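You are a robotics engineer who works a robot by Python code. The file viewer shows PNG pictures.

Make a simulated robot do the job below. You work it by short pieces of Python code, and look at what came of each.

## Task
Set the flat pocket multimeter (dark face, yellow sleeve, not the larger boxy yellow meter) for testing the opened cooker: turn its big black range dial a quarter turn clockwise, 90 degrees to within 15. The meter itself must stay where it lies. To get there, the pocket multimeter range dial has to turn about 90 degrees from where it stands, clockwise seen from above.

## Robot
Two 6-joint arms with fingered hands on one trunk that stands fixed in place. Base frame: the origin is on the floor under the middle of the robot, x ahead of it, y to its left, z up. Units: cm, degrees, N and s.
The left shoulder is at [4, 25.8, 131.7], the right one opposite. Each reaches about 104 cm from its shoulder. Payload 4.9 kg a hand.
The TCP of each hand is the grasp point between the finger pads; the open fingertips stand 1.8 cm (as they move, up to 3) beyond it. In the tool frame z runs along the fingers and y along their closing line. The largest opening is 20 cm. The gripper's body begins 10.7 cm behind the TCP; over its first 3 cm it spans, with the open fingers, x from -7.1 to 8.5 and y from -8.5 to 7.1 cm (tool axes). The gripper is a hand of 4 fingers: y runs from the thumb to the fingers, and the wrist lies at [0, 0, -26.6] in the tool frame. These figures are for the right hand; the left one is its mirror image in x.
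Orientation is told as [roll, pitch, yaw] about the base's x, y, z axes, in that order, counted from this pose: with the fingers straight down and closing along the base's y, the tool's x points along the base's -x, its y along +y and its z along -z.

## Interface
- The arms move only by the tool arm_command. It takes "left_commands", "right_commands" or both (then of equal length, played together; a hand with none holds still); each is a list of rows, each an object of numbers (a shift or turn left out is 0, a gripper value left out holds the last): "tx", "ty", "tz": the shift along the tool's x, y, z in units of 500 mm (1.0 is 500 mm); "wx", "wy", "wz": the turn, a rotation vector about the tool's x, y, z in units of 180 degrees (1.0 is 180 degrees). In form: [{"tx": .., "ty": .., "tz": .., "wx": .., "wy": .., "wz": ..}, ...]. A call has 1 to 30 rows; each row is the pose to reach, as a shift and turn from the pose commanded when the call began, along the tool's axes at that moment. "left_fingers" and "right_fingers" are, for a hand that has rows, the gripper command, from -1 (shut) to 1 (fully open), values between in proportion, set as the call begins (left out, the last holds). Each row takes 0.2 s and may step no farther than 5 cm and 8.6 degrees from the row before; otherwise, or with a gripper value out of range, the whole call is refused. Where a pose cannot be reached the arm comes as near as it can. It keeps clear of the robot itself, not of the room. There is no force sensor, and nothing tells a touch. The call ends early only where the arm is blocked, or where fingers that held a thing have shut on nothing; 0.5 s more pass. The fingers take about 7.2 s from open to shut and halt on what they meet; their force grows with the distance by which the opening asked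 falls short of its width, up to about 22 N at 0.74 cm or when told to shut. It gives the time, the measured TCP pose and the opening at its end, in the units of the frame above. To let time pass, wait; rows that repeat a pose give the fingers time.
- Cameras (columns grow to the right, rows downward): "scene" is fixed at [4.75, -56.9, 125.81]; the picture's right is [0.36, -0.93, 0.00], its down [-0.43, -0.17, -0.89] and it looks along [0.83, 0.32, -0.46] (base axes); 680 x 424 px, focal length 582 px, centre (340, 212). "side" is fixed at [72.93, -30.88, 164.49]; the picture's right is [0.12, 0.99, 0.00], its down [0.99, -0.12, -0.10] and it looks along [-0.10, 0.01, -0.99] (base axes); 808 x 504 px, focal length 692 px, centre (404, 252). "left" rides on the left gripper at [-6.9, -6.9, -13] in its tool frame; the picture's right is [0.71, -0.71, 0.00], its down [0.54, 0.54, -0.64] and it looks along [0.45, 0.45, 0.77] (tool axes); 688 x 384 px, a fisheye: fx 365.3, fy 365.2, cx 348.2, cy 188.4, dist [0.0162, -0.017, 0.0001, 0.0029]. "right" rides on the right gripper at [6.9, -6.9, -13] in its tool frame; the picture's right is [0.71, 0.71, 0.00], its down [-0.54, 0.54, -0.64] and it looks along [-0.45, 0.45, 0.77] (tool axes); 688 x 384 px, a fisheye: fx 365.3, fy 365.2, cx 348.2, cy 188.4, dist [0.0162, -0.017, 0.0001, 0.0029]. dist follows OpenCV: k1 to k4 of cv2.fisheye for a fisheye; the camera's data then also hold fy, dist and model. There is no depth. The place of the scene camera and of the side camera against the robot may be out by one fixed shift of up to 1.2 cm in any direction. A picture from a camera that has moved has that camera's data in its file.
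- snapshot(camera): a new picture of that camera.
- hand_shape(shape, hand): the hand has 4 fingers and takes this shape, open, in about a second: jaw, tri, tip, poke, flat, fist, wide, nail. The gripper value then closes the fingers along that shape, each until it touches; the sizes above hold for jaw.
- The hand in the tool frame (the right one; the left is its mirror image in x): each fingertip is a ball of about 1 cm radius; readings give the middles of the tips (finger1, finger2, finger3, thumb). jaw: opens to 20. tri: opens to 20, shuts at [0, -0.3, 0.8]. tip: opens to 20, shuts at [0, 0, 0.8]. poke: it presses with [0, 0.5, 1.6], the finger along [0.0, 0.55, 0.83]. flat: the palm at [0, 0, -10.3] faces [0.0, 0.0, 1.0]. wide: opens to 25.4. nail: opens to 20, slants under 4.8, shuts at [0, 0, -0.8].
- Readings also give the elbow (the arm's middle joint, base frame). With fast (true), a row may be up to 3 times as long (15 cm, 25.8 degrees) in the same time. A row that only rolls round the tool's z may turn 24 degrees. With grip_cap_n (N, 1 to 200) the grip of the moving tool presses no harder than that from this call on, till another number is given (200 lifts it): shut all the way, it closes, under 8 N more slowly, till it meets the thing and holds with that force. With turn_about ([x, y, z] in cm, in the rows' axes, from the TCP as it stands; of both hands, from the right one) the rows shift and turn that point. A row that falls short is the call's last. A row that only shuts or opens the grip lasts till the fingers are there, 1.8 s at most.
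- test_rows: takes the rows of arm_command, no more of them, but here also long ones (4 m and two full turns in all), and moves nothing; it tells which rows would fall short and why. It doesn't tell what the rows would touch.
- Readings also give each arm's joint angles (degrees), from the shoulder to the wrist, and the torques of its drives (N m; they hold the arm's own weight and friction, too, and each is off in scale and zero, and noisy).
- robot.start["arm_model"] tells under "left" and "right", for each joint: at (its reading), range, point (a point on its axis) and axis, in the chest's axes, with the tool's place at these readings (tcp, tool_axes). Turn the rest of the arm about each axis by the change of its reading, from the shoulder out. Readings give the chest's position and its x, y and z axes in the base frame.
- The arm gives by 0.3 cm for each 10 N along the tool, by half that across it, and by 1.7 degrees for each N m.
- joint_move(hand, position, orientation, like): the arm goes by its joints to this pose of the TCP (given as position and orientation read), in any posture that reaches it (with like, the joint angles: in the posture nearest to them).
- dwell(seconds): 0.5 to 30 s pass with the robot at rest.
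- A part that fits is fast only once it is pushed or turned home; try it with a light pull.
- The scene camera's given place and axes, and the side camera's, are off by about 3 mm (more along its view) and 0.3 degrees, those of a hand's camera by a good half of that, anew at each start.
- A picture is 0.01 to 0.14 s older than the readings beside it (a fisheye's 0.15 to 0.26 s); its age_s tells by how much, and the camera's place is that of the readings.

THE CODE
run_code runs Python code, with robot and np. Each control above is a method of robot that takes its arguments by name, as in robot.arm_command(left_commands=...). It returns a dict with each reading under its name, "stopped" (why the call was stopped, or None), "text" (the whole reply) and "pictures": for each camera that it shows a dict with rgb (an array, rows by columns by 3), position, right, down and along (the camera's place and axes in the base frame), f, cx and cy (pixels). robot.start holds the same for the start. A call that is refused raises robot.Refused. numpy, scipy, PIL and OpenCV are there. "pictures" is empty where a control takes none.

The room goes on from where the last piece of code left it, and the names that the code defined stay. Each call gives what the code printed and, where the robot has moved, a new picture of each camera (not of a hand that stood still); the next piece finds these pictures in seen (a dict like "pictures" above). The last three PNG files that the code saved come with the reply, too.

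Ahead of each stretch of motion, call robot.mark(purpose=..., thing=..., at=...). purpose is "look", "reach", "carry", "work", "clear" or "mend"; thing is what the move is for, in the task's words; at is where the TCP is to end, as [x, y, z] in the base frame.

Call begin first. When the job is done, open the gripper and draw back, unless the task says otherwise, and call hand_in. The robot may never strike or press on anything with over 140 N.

Request:
begin()

```text
The code runs in /workdir/runs/start0.
time: 0.0
left_position: [73.65, -0.87, 90.61]
left_orientation: [-0.1, 0.0, -25.5]
left_gripper_width: 19.97
left_shape: jaw
left_fingertips: [[-11.04, 0.03, 0.8], [-0.01, 10.99, 0.76], [11.03, 0.0, 0.78], [-0.02, -11.01, 0.79]]
left_joint angles: [61.0, -21.4, 0.0, 31.3, 28.0, -115.1, 120.9]
left_joint torques: [29.89, -4.83, -0.56, 12.37, 0.27, 0.14, 0.01]
left_elbow: [35.92, 11.94, 117.76]
right_position: [48.7, -55.36, 99.94]
right_orientation: [-0.1, 0.0, -25.6]
right_gripper_width: 20.01
right_shape: jaw
right_fingertips: [[10.87, 0.11, 0.85], [0.03, 10.86, 0.85], [-10.92, -0.04, 0.83], [-0.03, -11.08, 0.79]]
right_joint angles: [-24.0, 114.4, 0.0, 101.7, -91.1, 72.5, 107.4]
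right_joint torques: [14.94, 18.96, -0.6, -3.8, -0.05, 0.07, 0.03]
right_elbow: [13.13, -60.02, 144.33]
chest position: [0.09, 0.02, 131.73]
chest axes: [[1.0, 0.0, 0.0], [0.0, 1.0, 0.0], [0.0, 0.0, 1.0]]
at 0 s; pictures: scene, right, left, side
```

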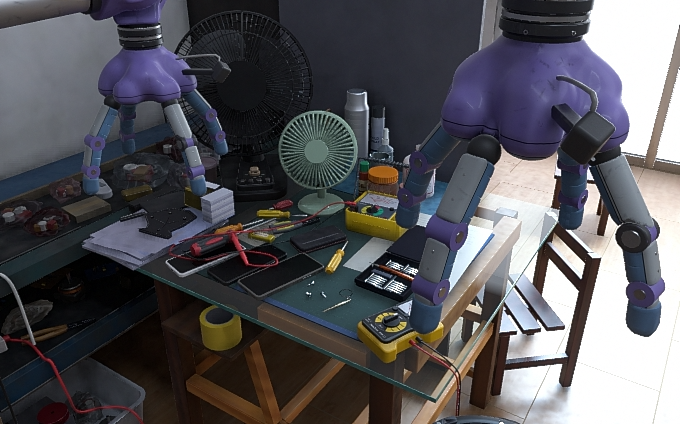

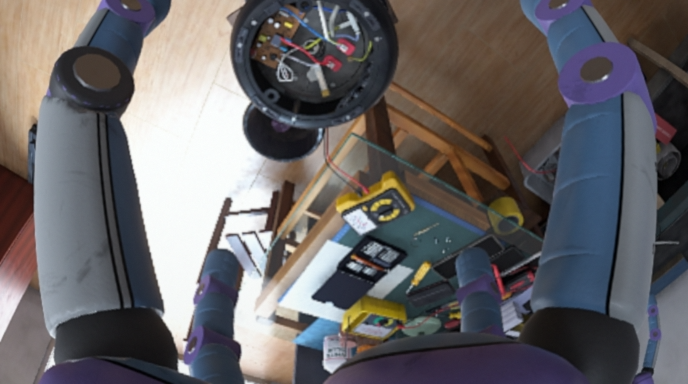

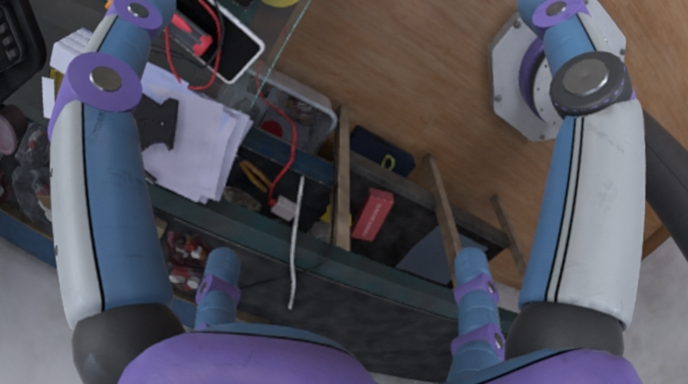

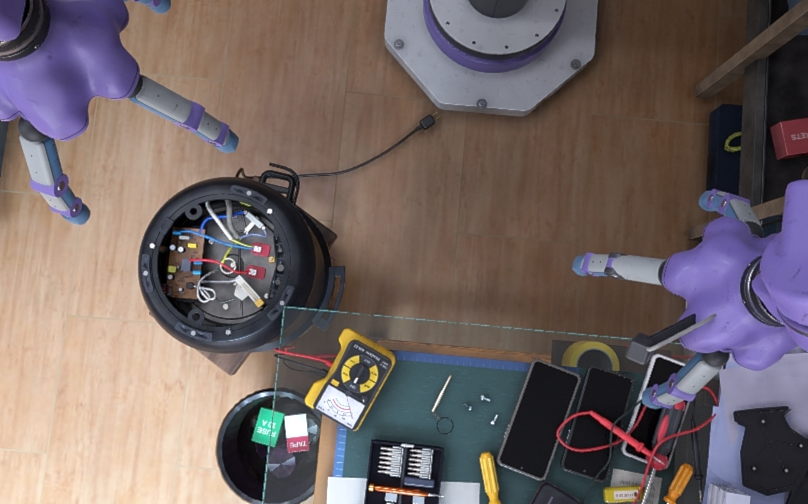

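```python
from PIL import Image
import cv2, json
S=robot.start
print(S.keys())
P=S['pictures']
for k,v in P.items():
    print(k,{a:(b if a!='rgb' else b.shape) for a,b in v.items()})
def crop(p,box,s,name):
    im=Image.fromarray(np.asarray(p['rgb']).astype(np.uint8)).crop(box)
    im=im.resize((im.width*s,im.height*s),Image.BICUBIC); im.save(name)
crop(P['side'],(290,315,410,445),8,'a.png')
crop(P['scene'],(345,285,455,375),9,'b.png')
crop(P['right'],(325,160,425,245),9,'c.png')
print(json.dumps(S['arm_model'],default=lambda o:np.asarray(o).tolist()))
```

```text
dict_keys(['stopped', 'text', 'time', 'left_position', 'left_orientation', 'left_gripper_width', 'left_shape', 'left_fingertips', 'left_joint angles', 'left_joint torques', 'left_elbow', 'right_position', 'right_orientation', 'right_gripper_width', 'right_shape', 'right_fingertips', 'right_joint angles', 'right_joint torques', 'right_elbow', 'chest position', 'chest axes', 'pictures', 'arm_model'])
scene {'position': array([  4.75, -56.9 , 125.81]), 'right': array([ 0.3635, -0.9316,  0.    ]), 'down': array([-0.4265, -0.1664, -0.8891]), 'along': array([ 0.8282,  0.3232, -0.4578]), 'f': 582.5, 'cx': 340.0, 'cy': 212.0, 'age_s': 0.075, 'rgb': (424, 680, 3)}
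right {'position': array([ 39.4 , -58.61, 112.8 ]), 'right': array([-3.346e-01,  9.424e-01,  3.000e-04]), 'down': array([0.7209, 0.2558, 0.6441]), 'along': array([ 0.6069,  0.2158, -0.7649]), 'f': 365.3, 'cx': 348.2, 'cy': 188.4, 'fy': 365.2, 'dist': array([ 0.0162, -0.017 ,  0.0001,  0.0029]), 'model': 'fisheye', 'age_s': 0.179, 'rgb': (384, 688, 3)}
left {'position': array([ 76.92, -10.03, 103.54]), 'right': array([-0.9428, -0.3333, -0.001 ]), 'down': array([-0.2557,  0.7217,  0.6433]), 'along': array([-0.2137,  0.6067, -0.7656]), 'f': 365.3, 'cx': 348.2, 'cy': 188.4, 'fy': 365.2, 'dist': array([ 0.0162, -0.017 ,  0.0001,  0.0029]), 'model': 'fisheye', 'age_s': 0.212, 'rgb': (384, 688, 3)}
side {'position': array([ 72.93, -30.88, 164.49]), 'right': array([0.1211, 0.9926, 0.    ]), 'down': array([ 0.9877, -0.1205, -0.0995]), 'along': array([-0.0988,  0.012 , -0.995 ]), 'f': 692.4, 'cx': 404.0, 'cy': 252.0, 'age_s': 0.104, 'rgb': (504, 808, 3)}
{"left": {"at": [60.95, -21.39, 0.0, 31.3, 27.95, -115.1, 120.91], "range": [[-66.0, 170.0], [-23.0, 147.0], [0.0, 0.0], [2.0, 144.0], [-164.0, 164.0], [-164.0, 164.0], [-172.0, 172.0]], "point": [[4.0, 18.17, 0.0], [4.0, 25.81, 0.0], [13.11, 21.73, -5.06], [35.97, 12.2, -14.01], [48.06, 7.61, -16.36], [73.7, -0.82, -14.52], [73.7, -0.81, -20.02]], "axis": [[0.0, -1.0, 0.0], [0.4855, 0.0, 0.8742], [0.0, 0.0, 0.0], [-0.3188, -0.9311, 0.1771], [-0.9478, 0.3116, -0.068], [-0.7212, -0.4794, 0.5], [-0.0001, -0.0002, 1.0]], "slides": [false, false, false, false, false, false, false], "tcp": [73.7, -0.81, -41.09], "tool_axes": [[-0.9028, 0.4301, 0.0], [0.4302, 0.9028, 0.0002], [0.0001, 0.0002, -1.0]]}, "right": {"at": [-24.04, 114.37, 0.0, 101.66, -91.13, 72.52, 107.42], "range": [[-66.0, 170.0], [-23.0, 147.0], [0.0, 0.0], [2.0, 144.0],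 [-164.0, 164.0], [-164.0, 164.0], [-172.0, 172.0]], "point": [[4.0, -18.17, 0.0], [4.0, -25.81, 0.0], [5.88, -36.01, 4.22], [13.26, -59.8, 12.73], [25.36, -60.38, 7.62], [48.64, -55.4, -5.23], [48.64, -55.4, -10.73]], "axis": [[0.0, -1.0, 0.0], [-0.9133, 0.0, 0.4073], [0.0, 0.0, 0.0], [0.371, 0.4127, 0.8319], [0.8605, 0.1841, -0.4751], [0.1217, 0.8573, -0.5002], [0.0004, 0.0, -1.0]], "slides": [false, false, false, false, false, false, false], "tcp": [48.65, -55.4, -31.8], "tool_axes": [[-0.9027, 0.4303, -0.0004], [0.4303, 0.9027, 0.0001], [0.0004, 0.0, -1.0]]}}
at 0 s; pictures: a.png, b.png, c.png
```

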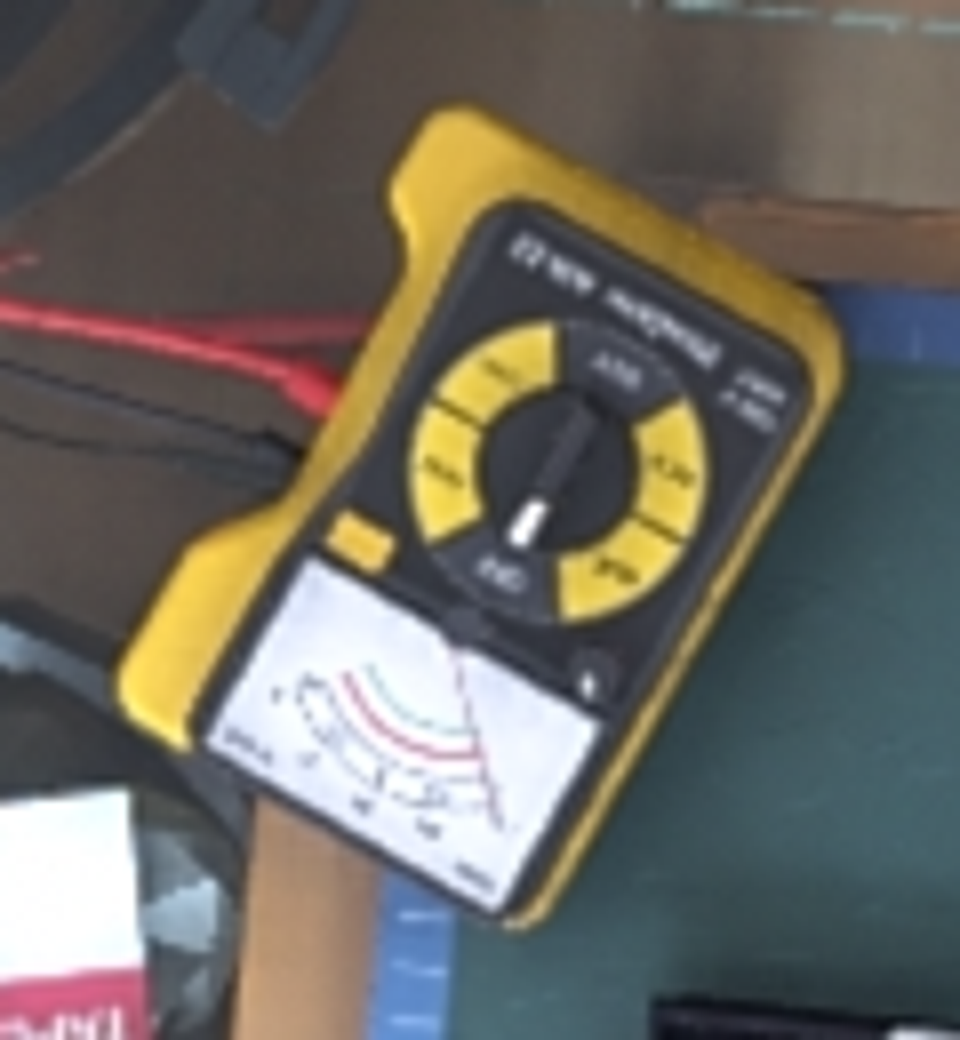

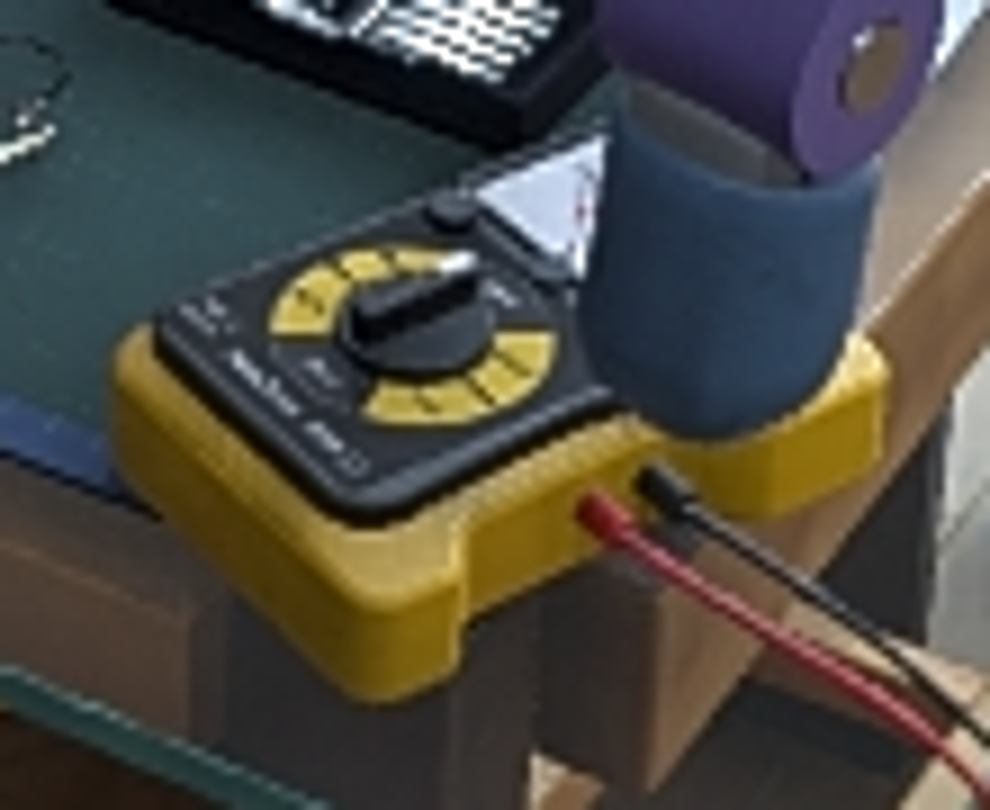

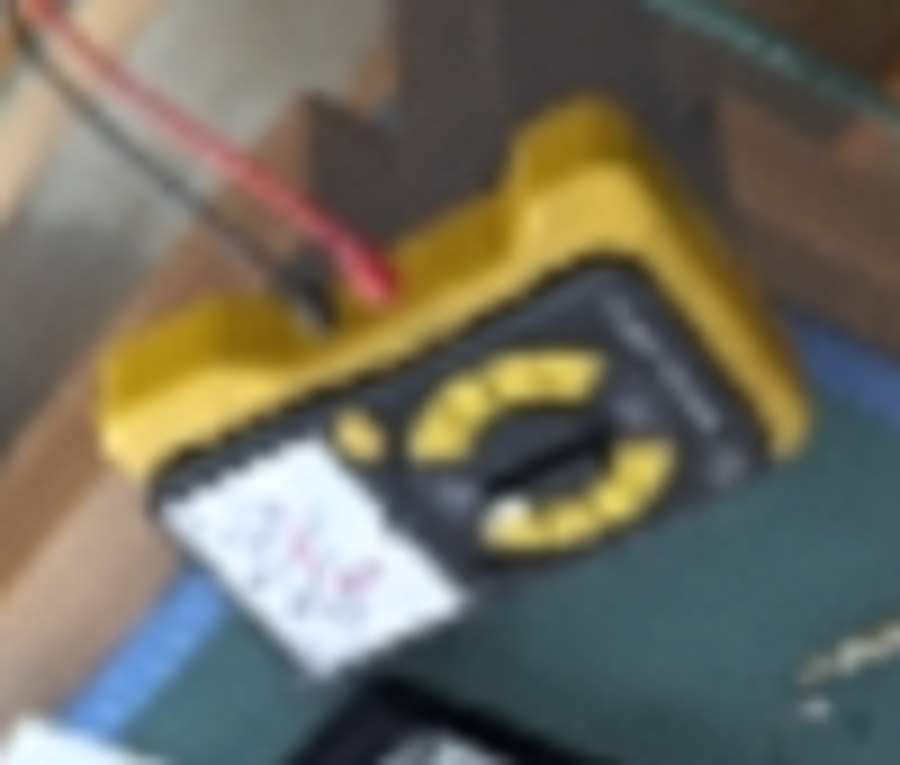

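```python
def ray(p,u,v):
    if p.get('model')=='fisheye':
        K=np.array([[p['f'],0,p['cx']],[0,p['fy'],p['cy']],[0,0,1]])
        x,y=cv2.fisheye.undistortPoints(np.array([[[u,v]]],float),K,np.array(p['dist'],float))[0,0]
    else:
        x,y=(u-p['cx'])/p['f'],(v-p['cy'])/p['f']
    d=x*np.array(p['right'])+y*np.array(p['down'])+np.array(p['along'])
    return np.array(p['position'],float),d/np.linalg.norm(d)
def proj(p,X):
    X=np.atleast_2d(X)-np.array(p['position'])
    c=np.stack([X@p['right'],X@p['down'],X@p['along']],1)
    if p.get('model')=='fisheye':
        r=np.hypot(c[:,0],c[:,1]); th=np.arctan2(r,c[:,2]); k=p['dist']
        td=th*(1+k[0]*th**2+k[1]*th**4+k[2]*th**6+k[3]*th**8)
        return np.stack([p['cx']+p['f']*td*c[:,0]/r,p['cy']+p['fy']*td*c[:,1]/r],1)
    return np.stack([p['cx']+p['f']*c[:,0]/c[:,2],p['cy']+p['f']*c[:,1]/c[:,2]],1)
def tri(rs):
    A=np.zeros((3,3));b=np.zeros(3)
    for o,d in rs:
        M=np.eye(3)-np.outer(d,d);A+=M;b+=M@o
    X=np.linalg.solve(A,b)
    return X,[round(float(np.linalg.norm(np.cross(X-o,d))),2) for o,d in rs]
def onz(r,z):
    o,d=r; return o+d*(z-o[2])/d[2]
def a(u,v): return ray(P['side'],290+u/8-.5,315+v/8-.5)
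def b(u,v): return ray(P['scene'],345+u/9-.5,285+v/9-.5)
def c(u,v): return ray(P['right'],325+u/9-.5,160+v/9-.5)
pts={'white':((528,523),(457,262),(508,515)),
 'ringA_out':((553,320),(360,412),(604,358)),
 'ringB_out':((688,399),(272,334),(675,447)),
 'ringC_out':((428,545),(557,335),(410,460)),
 'ringD_out':((563,622),None,(485,545)),
 'ring c':((558,471),(414,333),(541,450))}
for k,(pa,pb,pc) in pts.items():
    print(k,'side+right',tri([a(*pa),c(*pc)]))
    if pb: print('   side+scene',tri([a(*pa),b(*pb)]),' all',tri([a(*pa),b(*pb),c(*pc)]))
def avg(cam,n=8):
    ims=[]
    for i in range(n):
        r=robot.snapshot(camera=cam); p=r['pictures'][cam]; ims.append(np.asarray(p['rgb'],float))
    p=dict(p); p['rgb']=np.mean(ims,0); return p
A0={k:avg(k,6) for k in ['side','scene','right']}
def crop(p,box,s,name,g=1.0):
    x=255*(np.asarray(p['rgb'],float)/255)**g
    im=Image.fromarray(x.clip(0,255).astype(np.uint8)).crop(box)
    im=im.resize((im.width*s,im.height*s),Image.BICUBIC); im.save(name); return im
crop(A0['side'],(335,349,385,399),18,'a.png',0.6)
crop(A0['scene'],(370,303,412,338),22,'b.png',0.6)
crop(A0['right'],(365,193,405,227),22,'c.png',0.6)
```

```text
white side+right (array([ 80.00639822, -38.32811658,  67.13251064]), [0.26, 0.26])
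   side+scene (array([ 79.9092806 , -37.91881564,  67.59075312]), [0.62, 0.62])  all (array([ 79.92366102, -37.98924796,  67.3299535 ]), [0.58, 0.7, 0.25])
ringA_out side+right (array([ 76.65336035, -37.61332266,  65.79407461]), [0.24, 0.24])
   side+scene (array([ 76.55458759, -37.17452425,  66.45519807]), [0.62, 0.62])  all (array([ 76.56030076, -37.27039378,  66.11936828]), [0.56, 0.74, 0.33])
ringB_out side+right (array([ 78.28425646, -35.38131754,  65.89779481]), [0.27, 0.27])
   side+scene (array([ 78.20065228, -34.99197562,  66.36273413]), [0.62, 0.62])  all (array([ 78.20500059, -35.05037952,  66.10018851]), [0.58, 0.7, 0.25])
ringC_out side+right (array([ 80.2720506 , -40.21612878,  65.95787276]), [0.24, 0.24])
   side+scene (array([ 80.17452789, -39.79317474,  66.28621939]), [0.63, 0.63])  all (array([ 80.19784722, -39.86829797,  66.07535309]), [0.57, 0.7, 0.21])
ringD_out side+right (array([ 81.84931725, -37.98631104,  66.11501782]), [0.27, 0.27])
ring c side+right (array([ 79.27652995, -37.81817114,  65.82838412]), [0.24, 0.24])
   side+scene (array([ 79.16756182, -37.38756603,  66.3716775 ]), [0.63, 0.63])  all (array([ 79.18602525, -37.47241411,  66.07625023]), [0.57, 0.73, 0.29])
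at 0 s; pictures: a.png, b.png, c.png
```

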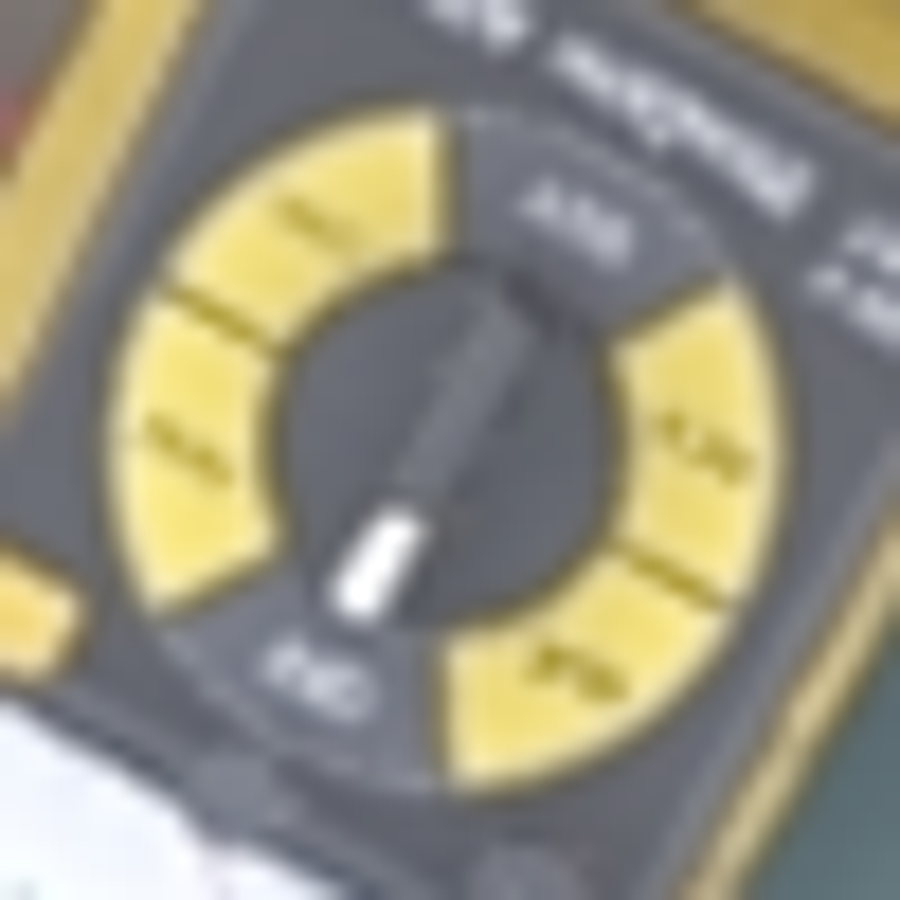

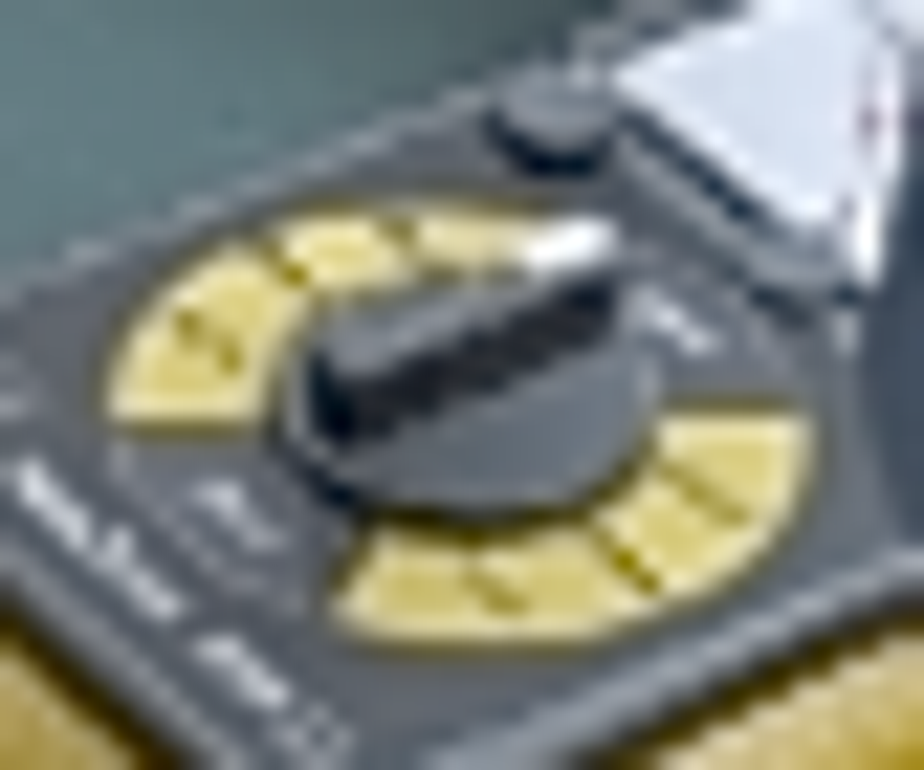

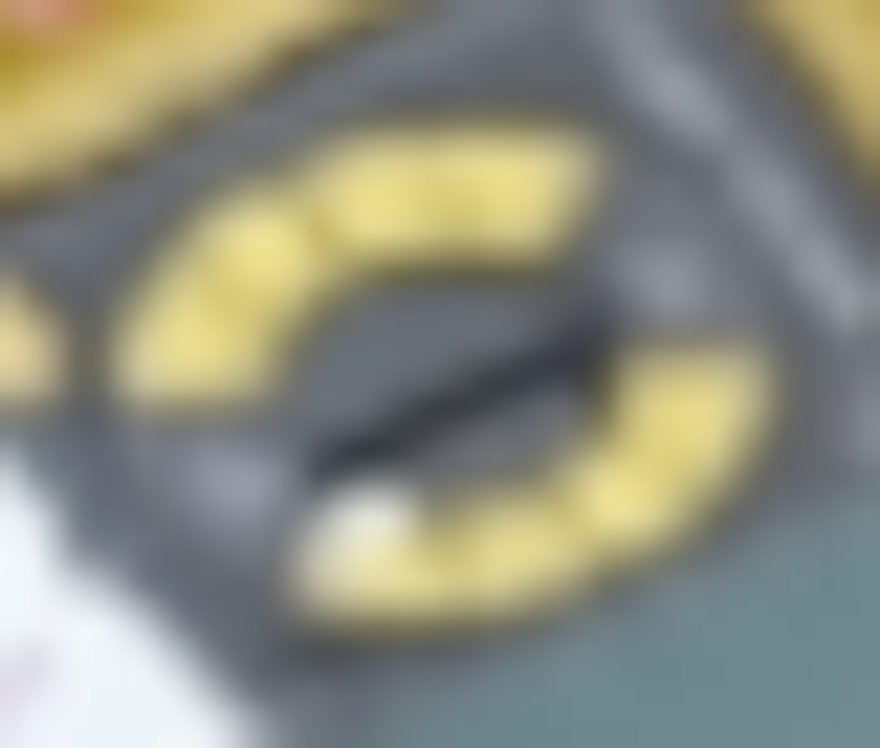

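```python
from scipy.spatial.transform import Rotation as Rot, Slerp
from scipy.optimize import least_squares
R0=np.diag([-1.,1,-1])
def Rof(o): return Rot.from_euler('xyz',o,degrees=True).as_matrix()@R0
def oof(R): return Rot.from_matrix(R@R0.T).as_euler('xyz',degrees=True)
def Rz(d): return Rot.from_euler('z',d,degrees=True).as_matrix()
def hv(d): return np.array([np.cos(np.radians(d)),np.sin(np.radians(d)),0])
def rows(poses,p0,Rc):
    out=[]
    for p,R in poses:
        t=Rc.T@(np.array(p)-p0)/50; w=Rot.from_matrix(Rc.T@R).as_rotvec()/np.pi
        out.append(dict(tx=float(t[0]),ty=float(t[1]),tz=float(t[2]),wx=float(w[0]),wy=float(w[1]),wz=float(w[2])))
    return out
M=S['arm_model']['right']; CH=np.array([0,0,131.7])
def fk(q):
    R=np.eye(3);t=np.zeros(3);pts=[]
    for i in range(7):
        ax=np.array(M['axis'][i]);pt=np.array(M['point'][i]);pts.append(R@pt+t+CH)
        if np.linalg.norm(ax)<.5: continue
        Ri=Rot.from_rotvec(ax/np.linalg.norm(ax)*np.radians(q[i]-M['at'][i])).as_matrix()
        t=t+R@(pt-Ri@pt);R=R@Ri
    return R@np.array(M['tcp'])+t+CH,R@np.array(M['tool_axes']).T,pts
def ik(p,R,q0):
    idx=[0,1,3,4,5,6]
    def f(x):
        q=np.zeros(7);q[idx]=x;pp,RR,_=fk(q)
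        return np.r_[pp-p,30*Rot.from_matrix(RR@R.T).as_rotvec()]
    rg=np.array(M['range'])[idx]
    s=least_squares(f,np.array(q0,float)[idx],bounds=(rg[:,0],rg[:,1]));q=np.zeros(7);q[idx]=s.x
    return q,np.linalg.norm(s.fun)
pc=np.array(M['tcp'])+CH; Rc=Rot.from_matrix(np.array(M['tool_axes']).T).as_matrix()
print(pc,oof(Rc))
D=np.array([79.25,-37.8,66.0])
print(robot.test_rows(right_commands=rows([(D+[0,0,2.1],Rc)],pc,Rc))['text'])
def lean(head,t,roll=0):
    # tool z leans toward heading head by t; thumb (-y) on the far side, then rolled about z
    z=np.sin(np.radians(t))*hv(head)+[0,0,-np.cos(np.radians(t))]
    y=-(np.cos(np.radians(t))*hv(head)+[0,0,np.sin(np.radians(t))])
    return np.stack([np.cross(y,z),y,z],1)@Rz(roll)
for t in (25,33,40):
    q=np.array([50,10,0,30,-90,30,0.])
    for k in np.linspace(0,1,5):
        R=lean(28-74*k,t,0); ball=D+1.6*hv(200-90*k)+[0,0,1.3]; p=ball-0.8*R[:,2]
        q,e=ik(p,R,q); print(t,k,q.round(0),round(e,2),np.linalg.norm(p-26.6*R[:,2]-[4,-25.8,131.7]).round(1))
sd=P['side']
print('glass corner',tri([ray(sd,284,308),ray(P['scene'],437,402),ray(P['right'],352,133)]))
print('edge',onz(ray(sd,620,338),63),onz(ray(sd,264,500),63))
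print('cooker',tri([ray(sd,258,250),ray(P['right'],346,47)]),tri([ray(sd,151,246),ray(P['right'],247,29)]))
```

```text
[ 48.65 -55.4   99.9 ] [ 7.79555159e-03 -2.18030651e-02 -2.54862548e+01]
right hand would fall short: row 1 (row 1: joint 2 at its end (1 is at the shoulder); short by 32.6 cm and 0.0 degrees; no clear posture reaches the last pose from here)
right fingertips at the last pose, as now bent (base frame): [[69.4, -33.1, 67.3], [83.9, -28.0, 67.3], [89.1, -42.5, 67.3], [74.5, -47.7, 67.3]]
25 0.0 [  49.   14.    0.   17. -164.   59.  -70.] 0.23 77.0
25 0.25 [  56.   12.    0.    2. -164.   44.  -49.] 2.31 75.0
25 0.5 [  55.   11.    0.    2. -164.   38.  -29.] 5.36 74.5
25 0.75 [  54.   11.    0.    2. -164.   34.  -10.] 8.92 75.4
25 1.0 [  54.   11.    0.    2. -164.   34.    7.] 12.71 77.5
33 0.0 [  39.   16.    0.   32. -154.   58.  -72.] 0.0 75.9
33 0.25 [  31.   13.    0.   43. -164.   52.  -43.] 1.38 73.5
33 0.5 [  33.   12.    0.   38. -164.   43.  -25.] 5.82 72.7
33 0.75 [  52.    9.    0.    2. -164.   24.   -7.] 8.99 73.8
33 1.0 [  52.   10.    0.    2. -164.   24.    9.] 13.59 76.5
40 0.0 [  35.   17.    0.   35. -142.   53.  -77.] 0.0 75.5
40 0.25 [  26.   13.    0.   50. -162.   46.  -40.] 0.0 72.6
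40 0.5 [  26.   12.    0.   46. -164.   37.  -21.] 4.87 71.7
40 0.75 [  50.    8.    0.    2. -164.   14.   -3.] 9.19 72.9
40 1.0 [  50.    9.    0.    2. -164.   15.   11.] 14.42 76.1
glass corner (array([ 68.61596994, -47.6800045 ,  62.11543864]), [0.57, 0.47, 0.23])
edge [7.91417680e+01 1.79098431e-02 6.30000000e+01] [ 95.62634824 -53.71184384  63.        ]
cooker (array([ 58.31327486, -52.73663659,  52.16499076]), [0.46, 0.46]) (array([ 57.10506761, -67.7956242 ,  60.25785486]), [0.26, 0.26])
at 0 s; pictures: scene, side
```

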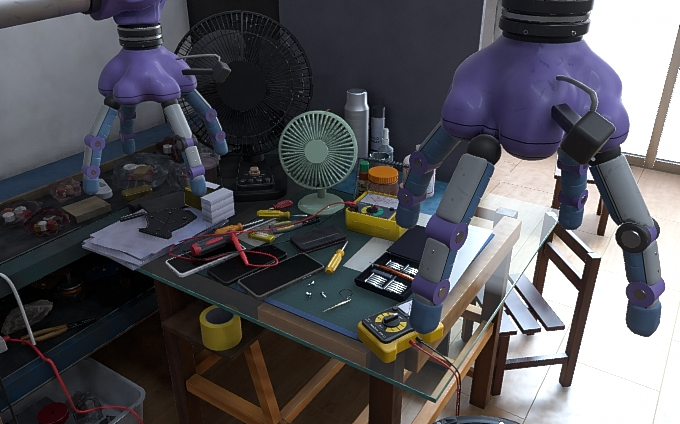

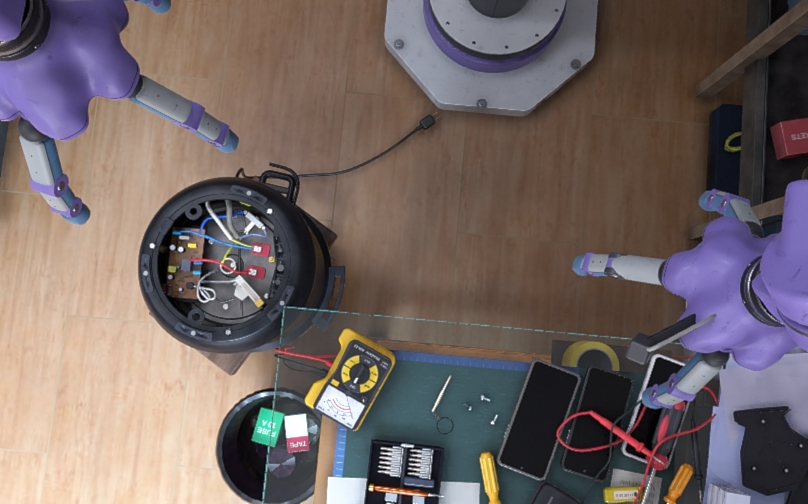

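```python
rng=np.random.default_rng(0); RG=np.array(M['range'])
def allik(p,R,n=30):
    out=[]
    for i in range(n):
        q,e=ik(p,R,rng.uniform(RG[:,0],RG[:,1]))
        if e<0.05 and not any(np.abs(q-o).max()<2 for o in out): out.append(q)
    return out
for t in (33,40):
    for k in np.linspace(0,1,5):
        R=lean(28-74*k,t,0); ball=D+1.6*hv(200-90*k)+[0,0,1.3]; p=ball-0.8*R[:,2]
        print(t,k,[q.round(0).tolist() for q in allik(p,R,14)])
```

```text
33 0.0 [[39.0, 16.0, 0.0, 32.0, -154.0, 58.0, -72.0]]
33 0.25 [[30.0, 12.0, 0.0, 46.0, 39.0, -55.0, 170.0]]
33 0.5 []
33 0.75 [[33.0, 3.0, 0.0, 45.0, 150.0, 56.0, 19.0], [33.0, 3.0, 0.0, 45.0, -0.0, -57.0, -131.0]]
33 1.0 [[43.0, -0.0, 0.0, 27.0, -15.0, -59.0, -102.0], [43.0, -0.0, 0.0, 27.0, 133.0, 59.0, 46.0]]
40 0.0 [[35.0, 17.0, 0.0, 35.0, 66.0, -54.0, 131.0], [35.0, 17.0, 0.0, 35.0, -142.0, 53.0, -77.0]]
40 0.25 [[26.0, 13.0, 0.0, 50.0, 42.0, -46.0, 164.0], [26.0, 13.0, 0.0, 50.0, -162.0, 46.0, -40.0]]
40 0.5 [[24.0, 8.0, 0.0, 54.0, 14.0, -45.0, -161.0]]
40 0.75 [[28.0, 2.0, 0.0, 49.0, -9.0, -50.0, -128.0], [28.0, 2.0, 0.0, 49.0, 145.0, 50.0, 26.0]]
40 1.0 [[40.0, -2.0, 0.0, 30.0, 124.0, 56.0, 54.0], [40.0, -2.0, 0.0, 30.0, -26.0, -56.0, -96.0]]
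at 0 s; pictures: none, as the robot has not moved
```

```python
q0=np.array(M['at'])
for roll in (-95,-120,-150,180,90):
    q=np.array([39,16,0,32,60,-58,(133+roll+180)%360-180.])
    qs=[]
    for k in np.linspace(0,1,7):
        R=lean(30-77*k,36,roll); ball=D+1.6*hv(203-90*k)+[0,0,1.3]; p=ball-0.8*R[:,2]
        q,e=ik(p,R,q); qs.append((q.round(0).tolist(),round(e,2)))
    print(roll,qs[0],qs[3],qs[-1])
    R=lean(30,36,roll); p=D+1.6*hv(203)+[0,0,8.3]-0.8*R[:,2]
    q1,e=ik(p,R,np.array(qs[0][0])); print('  pre',q1.round(0),round(e,2))
    L=0;Aa=0;prev=None
    for k in np.linspace(0,1,11):
        pp,RR,_=fk(q0+(q1-q0)*k)
        if prev is not None: L+=np.linalg.norm(pp-prev[0]);Aa+=np.degrees(Rot.from_matrix(RR@prev[1].T).magnitude())
        prev=(pp,RR)
        if roll==-95: print('    ',pp.round(0),RR[:,2].round(2))
    print('  len',round(L),'rot',round(Aa))
```

```text
-95 ([38.0, 16.0, 0.0, 30.0, 62.0, -57.0, 37.0], np.float64(0.0)) ([27.0, 8.0, 0.0, 52.0, 18.0, -50.0, 103.0], np.float64(0.0)) ([42.0, -1.0, 0.0, 28.0, -20.0, -58.0, 167.0], np.float64(0.0))
  pre [ 32.  19.   0.  51.  62. -69.  54.] 0.0
     [ 49. -55. 100.] [ 0.  0. -1.]
     [ 57. -54. 103.] [ 0.33  0.27 -0.91]
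     [ 64. -55. 108.] [ 0.65  0.38 -0.66]
     [ 69. -61. 114.] [ 0.88  0.31 -0.36]
     [ 72. -69. 116.] [ 0.99  0.09 -0.11]
     [ 72. -77. 114.] [ 0.98 -0.19 -0.02]
     [ 72. -82. 107.] [ 0.9  -0.42 -0.12]
     [ 72. -80.  96.] [ 0.8  -0.49 -0.34]
     [ 74. -72.  85.] [ 0.71 -0.37 -0.6 ]
     [ 76. -57.  77.] [ 0.62 -0.08 -0.78]
     [ 77. -39.  75.] [ 0.51  0.29 -0.81]
  len 114 rot 221
-120 ([38.0, 16.0, 0.0, 30.0, 62.0, -57.0, 12.0], np.float64(0.0)) ([27.0, 8.0, 0.0, 52.0, 18.0, -50.0, 78.0], np.float64(0.0)) ([42.0, -1.0, 0.0, 28.0, -20.0, -58.0, 142.0], np.float64(0.0))
  pre [ 32.  19.   0.  51.  62. -69.  29.] 0.0
  len 114 rot 213
-150 ([38.0, 16.0, 0.0, 30.0, 62.0, -57.0, -18.0], np.float64(0.0)) ([27.0, 8.0, 0.0, 52.0, 18.0, -50.0, 48.0], np.float64(0.0)) ([42.0, -1.0, 0.0, 28.0, -20.0, -58.0, 112.0], np.float64(0.0))
  pre [ 32.  19.   0.  51.  62. -69.  -1.] 0.0
  len 114 rot 206
180 ([38.0, 16.0, 0.0, 30.0, 62.0, -57.0, -48.0], np.float64(0.0)) ([27.0, 8.0, 0.0, 52.0, 18.0, -50.0, 18.0], np.float64(0.0)) ([42.0, -1.0, 0.0, 28.0, -20.0, -58.0, 82.0], np.float64(0.0))
  pre [ 32.  19.   0.  51.  62. -69. -31.] 0.0
  len 114 rot 203
90 ([38.0, 16.0, 0.0, 30.0, 62.0, -57.0, -138.0], np.float64(0.0)) ([27.0, 8.0, 0.0, 52.0, 18.0, -50.0, -72.0], np.float64(0.0)) ([42.0, -1.0, 0.0, 28.0, -20.0, -58.0, -8.0], np.float64(0.0))
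  pre [  32.   19.    0.   51.   62.  -69. -121.] 0.0
  len 114 rot 219
at 0 s; pictures: none, as the robot has not moved
```

```python
ROLL=-100; LEAN=36; H0=30
Rs=lean(H0,LEAN,ROLL); ball0=D+1.65*hv(205)+[0,0,1.3]
p_pre=ball0+[0,0,10]-0.8*Rs[:,2]
robot.mark(purpose="reach",thing="pocket multimeter range dial",at=(ball0-0.8*Rs[:,2]).round(1).tolist())
r=robot.hand_shape(shape="poke",hand="right"); print(r['right_fingertips'],r['right_gripper_width'])
q1,e=ik(p_pre,Rs,[32,19,0,51,62,-69,50]); print(q1,e)
r=robot.joint_move(hand="right",position=p_pre.tolist(),orientation=oof(Rs).tolist(),like=q1.tolist())
print(p_pre,oof(Rs)); print(r['text'])
```

```text
[[3.29, 0.0, -3.57], [-0.02, 3.06, -3.8], [-3.27, 0.06, -3.71], [-0.07, 0.53, 0.48]] 0.03
[ 31.05944366  19.51415553   0.          56.39655143  62.76274317
 -73.77850437  53.39305558] 1.5220597063086082e-11
[ 77.34736258 -38.73243423  77.9472136 ] [   7.1906047    35.37008295 -137.7045467 ]
time: 8.5
left_position: [73.65, -0.87, 90.6]
left_orientation: [-0.1, 0.0, -25.5]
left_gripper_width: 19.98
left_shape: jaw
left_fingertips: [[-11.04, 0.03, 0.8], [-0.01, 10.99, 0.76], [11.03, 0.0, 0.78], [-0.02, -11.01, 0.79]]
left_joint angles: [61.0, -21.4, 0.0, 31.3, 27.9, -115.1, 120.9]
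left_joint torques: [29.3, -4.66, 0.77, 12.99, 0.5, 0.35, -0.04]
left_elbow: [35.92, 11.94, 117.76]
right_position: [77.35, -38.73, 77.99]
right_orientation: [7.3, 35.5, -137.6]
right_gripper_width: 0.03
right_shape: poke
right_fingertips: [[3.35, 0.01, -3.74], [-0.03, 3.36, -3.82], [-3.4, -0.05, -3.79], [0.0, -0.03, 0.77]]
right_joint angles: [31.1, 19.5, 0.0, 56.4, 62.6, -73.7, 53.3]
right_joint torques: [24.02, 8.93, -0.29, 11.52, 0.78, 0.71, 0.03]
right_elbow: [25.17, -38.24, 103.29]
chest position: [0.09, 0.02, 131.73]
chest axes: [[1.0, 0.0, 0.0], [0.0, 1.0, 0.0], [0.0, 0.0, 1.0]]
at 9 s; pictures: scene, right, side
```

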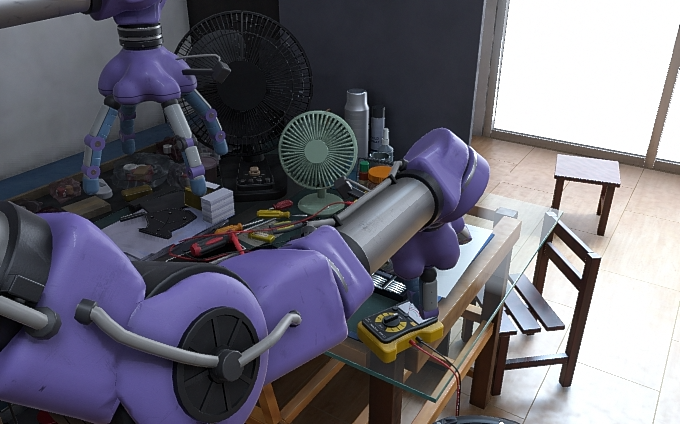

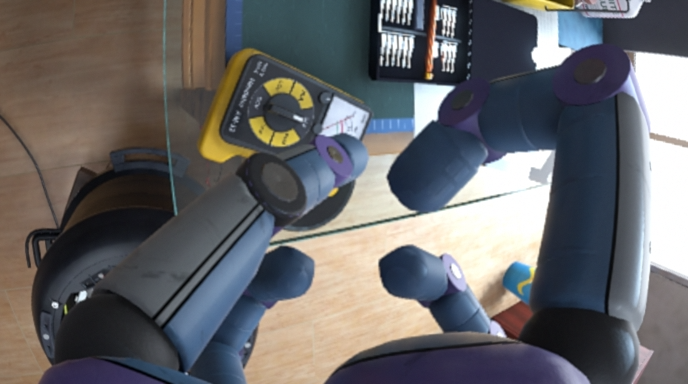

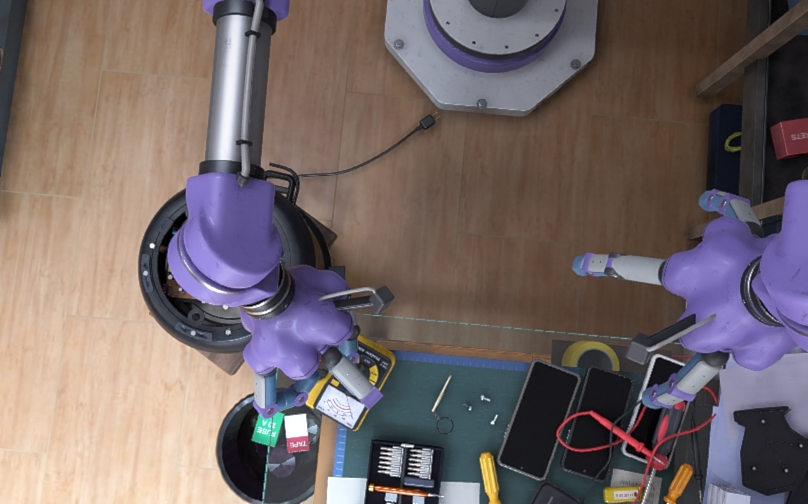

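```python
def avgr(cam,n=8):
    ims=[];rs=[]
    for i in range(n):
        r=robot.snapshot(camera=cam); p=r['pictures'][cam]; ims.append(np.asarray(p['rgb'],float)); rs.append(r)
    p=dict(p); p['rgb']=np.mean(ims,0); return p,rs
H1,rs=avgr('right',4)
print([x['pictures']['right']['position'] for x in rs],rs[0].keys())
print({k:v for k,v in H1.items() if k!='rgb'})
crop(H1,(215,45,375,185),6,'a.png',0.7)
crop(H1,(242,72,322,152),12,'b.png',0.6)
print(proj(H1,[D,p_pre+0.8*Rs[:,2]]))
def rect(p,z,c=D,half=4,res=100):
    g=(np.arange(2*half*res)+.5)/res-half
    # picture: up = +x, left = +y
    X,Y=np.meshgrid(c[0]-g,c[1]-g,indexing='ij')
    uv=proj(p,np.stack([X.ravel(),Y.ravel(),np.full(X.size,z)],1)).reshape(len(g),len(g),2).astype(np.float32)
    return cv2.remap(np.asarray(p['rgb'],np.float32),uv[...,0],uv[...,1],cv2.INTER_CUBIC)
def sv(ims,name,g=.7):
    x=np.hstack(ims).clip(0,255); Image.fromarray((255*(x/255)**g).astype(np.uint8)).save(name)
sv([rect(p,66,res=60) for p in (H1,A0['side'],A0['right'])],'c.png')
```

```text
[array([ 70.7 , -33.45,  91.66]), array([ 70.7 , -33.45,  91.66]), array([ 70.7 , -33.45,  91.66]), array([ 70.7 , -33.45,  91.66])] dict_keys(['stopped', 'text', 'taken', 'pictures'])
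{'position': array([ 70.7 , -33.45,  91.66]), 'right': array([ 0.8609, -0.1647,  0.4814]), 'down': array([-0.3208, -0.91  ,  0.2625]), 'along': array([ 0.3949, -0.3804, -0.8363]), 'f': 365.3, 'cx': 348.2, 'cy': 188.4, 'fy': 365.2, 'dist': array([ 0.0162, -0.017 ,  0.0001,  0.0029]), 'model': 'fisheye', 'age_s': 0.174}
[[290.49394965 113.91768572]
 [348.0187716  157.02168758]]
at 9 s; pictures: a.png, b.png, c.png
```

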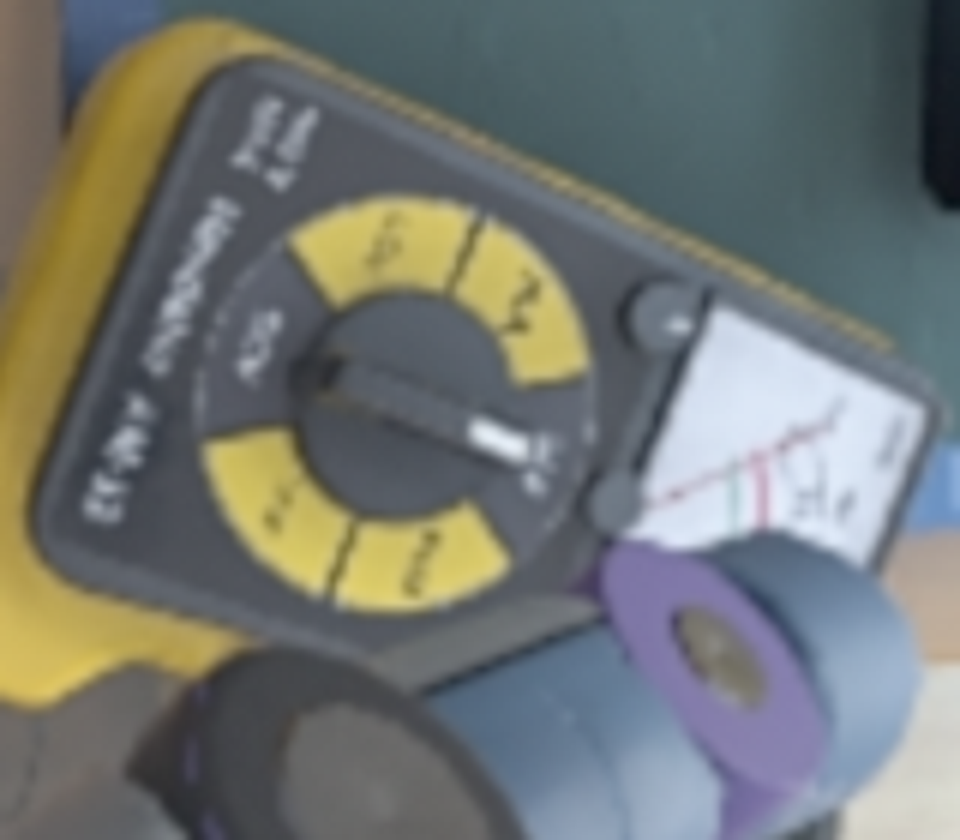

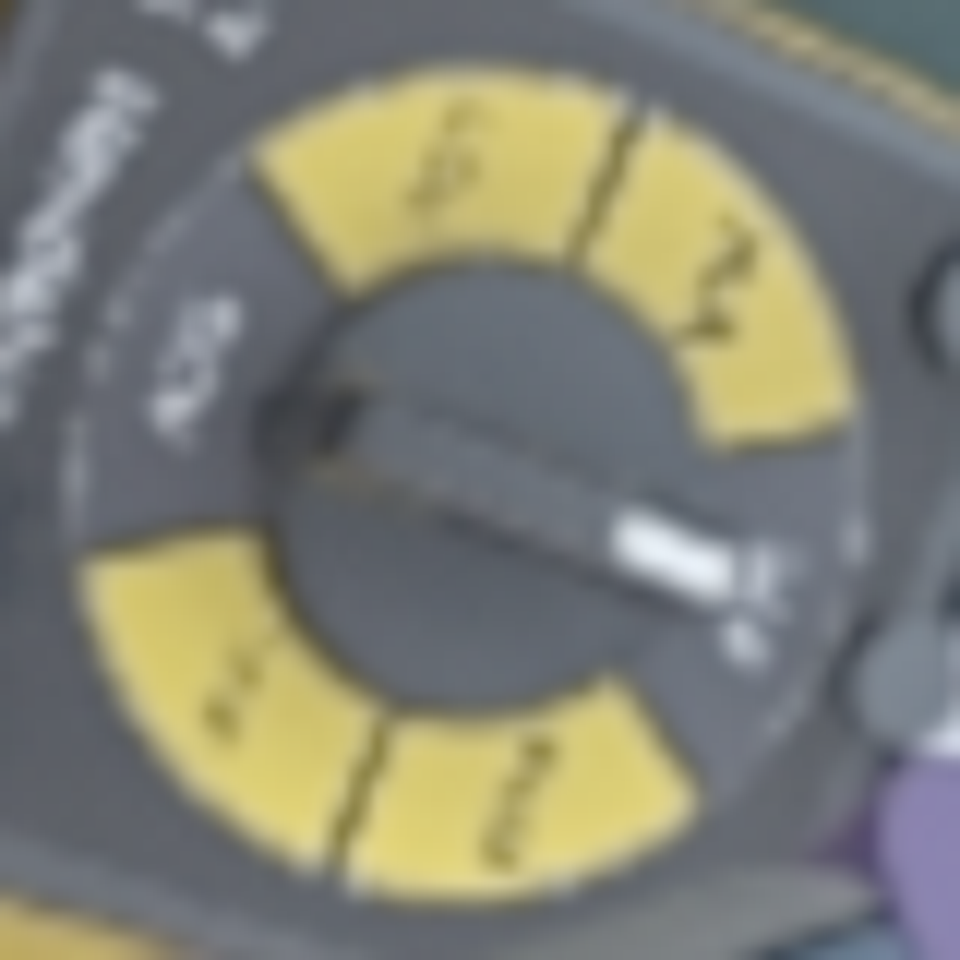

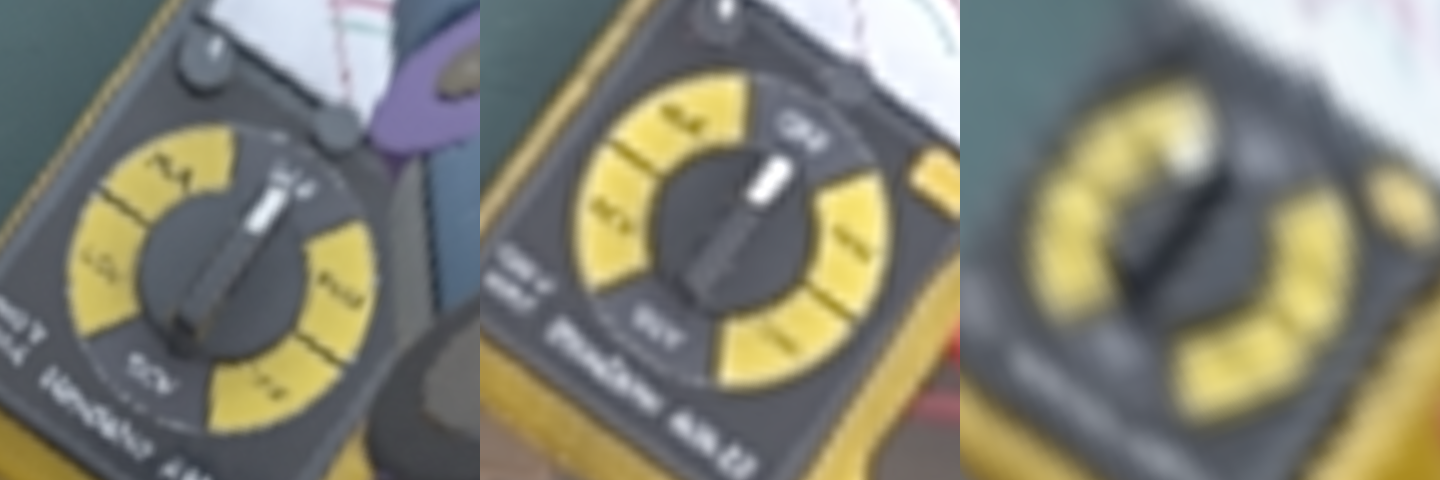

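```python
from scipy.ndimage import map_coordinates
def ringpts(p,c,z,angs,R=2.6,w=.5):
    img=np.asarray(p['rgb'],float); Y=img[...,0]*.5+img[...,1]*.5
    out=[]
    rr=np.linspace(R-w,R+w,101)
    for an in angs:
        X=np.array([c[0],c[1],z])+rr[:,None]*hv(an); uv=proj(p,X)
        v=map_coordinates(Y,[uv[:,1],uv[:,0]],order=3)
        hi=np.median(v[:20]);lo=np.median(v[-20:])
        if hi-lo<50: continue
        th=(hi+lo)/2; i=np.where((v[:-1]>th)&(v[1:]<=th))[0]
        if len(i)==0: continue
        i=i[np.argmin(abs(i-50))]; k=(v[i]-th)/(v[i]-v[i+1]); out.append(uv[i]*(1-k)+uv[i+1]*k)
    return np.array(out)
def circ(p,uv,z):
    X=np.array([onz(ray(p,*u),z) for u in uv])[:,:2]
    s=least_squares(lambda x:np.linalg.norm(X-x[:2],axis=1)-x[2],np.r_[X.mean(0),2.6],loss='soft_l1',f_scale=.02)
    return s.x,np.std(s.fun)
angs=np.r_[np.arange(3,112,3),np.arange(183,292,3)]
views={'H1':(H1,[78.6,-37.5]),'side':(A0['side'],[79.4,-38.0]),'H0':(A0['right'],[79.1,-37.65]),'scene':(A0['scene'],onz(b(414,333),66)[:2])}
UV={}
for k,(p,c0) in views.items():
    for it in range(2):
        uv=ringpts(p,c0,66,angs); x,sd_=circ(p,uv,66); c0=x[:2]
    UV[k]=uv
    for z in (66.3,66,65.7,65.4): print(k,z,len(uv),[np.round(v,3) for v in circ(p,uv,z)])
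```

```text
H1 66.3 71 [array([ 78.512, -37.442,   2.512]), np.float64(0.016)]
H1 66 71 [array([ 78.604, -37.49 ,   2.542]), np.float64(0.016)]
H1 65.7 71 [array([ 78.697, -37.537,   2.571]), np.float64(0.016)]
H1 65.4 71 [array([ 78.789, -37.584,   2.601]), np.float64(0.017)]
side 66.3 74 [array([ 79.388, -37.985,   2.58 ]), np.float64(0.019)]
side 66 74 [array([ 79.408, -38.007,   2.588]), np.float64(0.019)]
side 65.7 74 [array([ 79.428, -38.028,   2.596]), np.float64(0.019)]
side 65.4 74 [array([ 79.447, -38.05 ,   2.604]), np.float64(0.019)]
H0 66.3 74 [array([ 78.771, -37.805,   2.575]), np.float64(0.033)]
H0 66 74 [array([ 79.025, -37.671,   2.592]), np.float64(0.033)]
H0 65.7 74 [array([ 79.279, -37.536,   2.608]), np.float64(0.033)]
H0 65.4 74 [array([ 79.533, -37.402,   2.625]), np.float64(0.033)]
scene 66.3 70 [array([ 78.923, -36.771,   2.565]), np.float64(0.038)]
scene 66 70 [array([ 79.297, -36.669,   2.578]), np.float64(0.038)]
scene 65.7 70 [array([ 79.671, -36.568,   2.591]), np.float64(0.039)]
scene 65.4 70 [array([ 80.045, -36.466,   2.604]), np.float64(0.039)]
at 9 s; pictures: none, as the robot has not moved
```

```python
from PIL import ImageDraw
def toolpose(p):
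    s=.5**.5; c50,s50=np.cos(np.radians(40)),np.sin(np.radians(40))
    Ct=np.array([[s,s,0],[-s*c50,s*c50,-s50],[-s*s50,s*s50,c50]]).T
    Cw=np.stack([p['right'],p['down'],p['along']],1)
    R=Rot.from_matrix(Cw@Ct.T).as_matrix(); return np.array(p['position'])-R@[6.9,-6.9,-13],R
def outline(p,X,rad=1.0):
    d=X-p['position'];L=np.linalg.norm(d);d=d/L;u=np.cross(d,p['down']);u/=np.linalg.norm(u);v=np.cross(d,u)
    t=np.linspace(0,2*np.pi,40);k=rad/np.sqrt(1-(rad/L)**2)
    return proj(p,X+k*(np.cos(t)[:,None]*u+np.sin(t)[:,None]*v))
def tipcrop(p,X,h=45,s=5):
    uv=proj(p,X)[0];x0,y0=int(uv[0])-h,int(uv[1])-h
    im=crop(p,(x0,y0,x0+2*h,y0+2*h),s,'/tmp/t.jpg',0.6);d=ImageDraw.Draw(im)
    for q in outline(p,X): 
        q=(q-[x0,y0])*s; d.ellipse([q[0]-1,q[1]-1,q[0]+1,q[1]+1],fill='red')
    q=(uv-[x0,y0])*s; d.ellipse([q[0]-2,q[1]-2,q[0]+2,q[1]+2],fill='red')
    return np.asarray(im)
print(toolpose(H1)[0],oof(toolpose(H1)[1]),toolpose(A0['right'])[0])
t1,R1=toolpose(H1);t0,R0_=toolpose(A0['right'])
i1=[tipcrop(H1,t1+R1@np.array(x)) for x in [[3.36,0,-3.78],[0,3.36,-3.78],[-3.36,0,-3.78],[0,0,.78]]]
i0=[tipcrop(A0['right'],t0+R0_@np.array(x)) for x in [[0,10.9,.83],[-10.92,0,.83]]]
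Image.fromarray(np.vstack([np.hstack(i1[:3]),np.hstack([i1[3]]+i0)])).save('a.png')
```

```text
[ 77.39182805 -38.82257264  77.85511316] [   7.21571609   35.33310441 -137.66479374] [ 48.61545497 -55.33331513  99.81698317]
at 9 s; pictures: a.png
```

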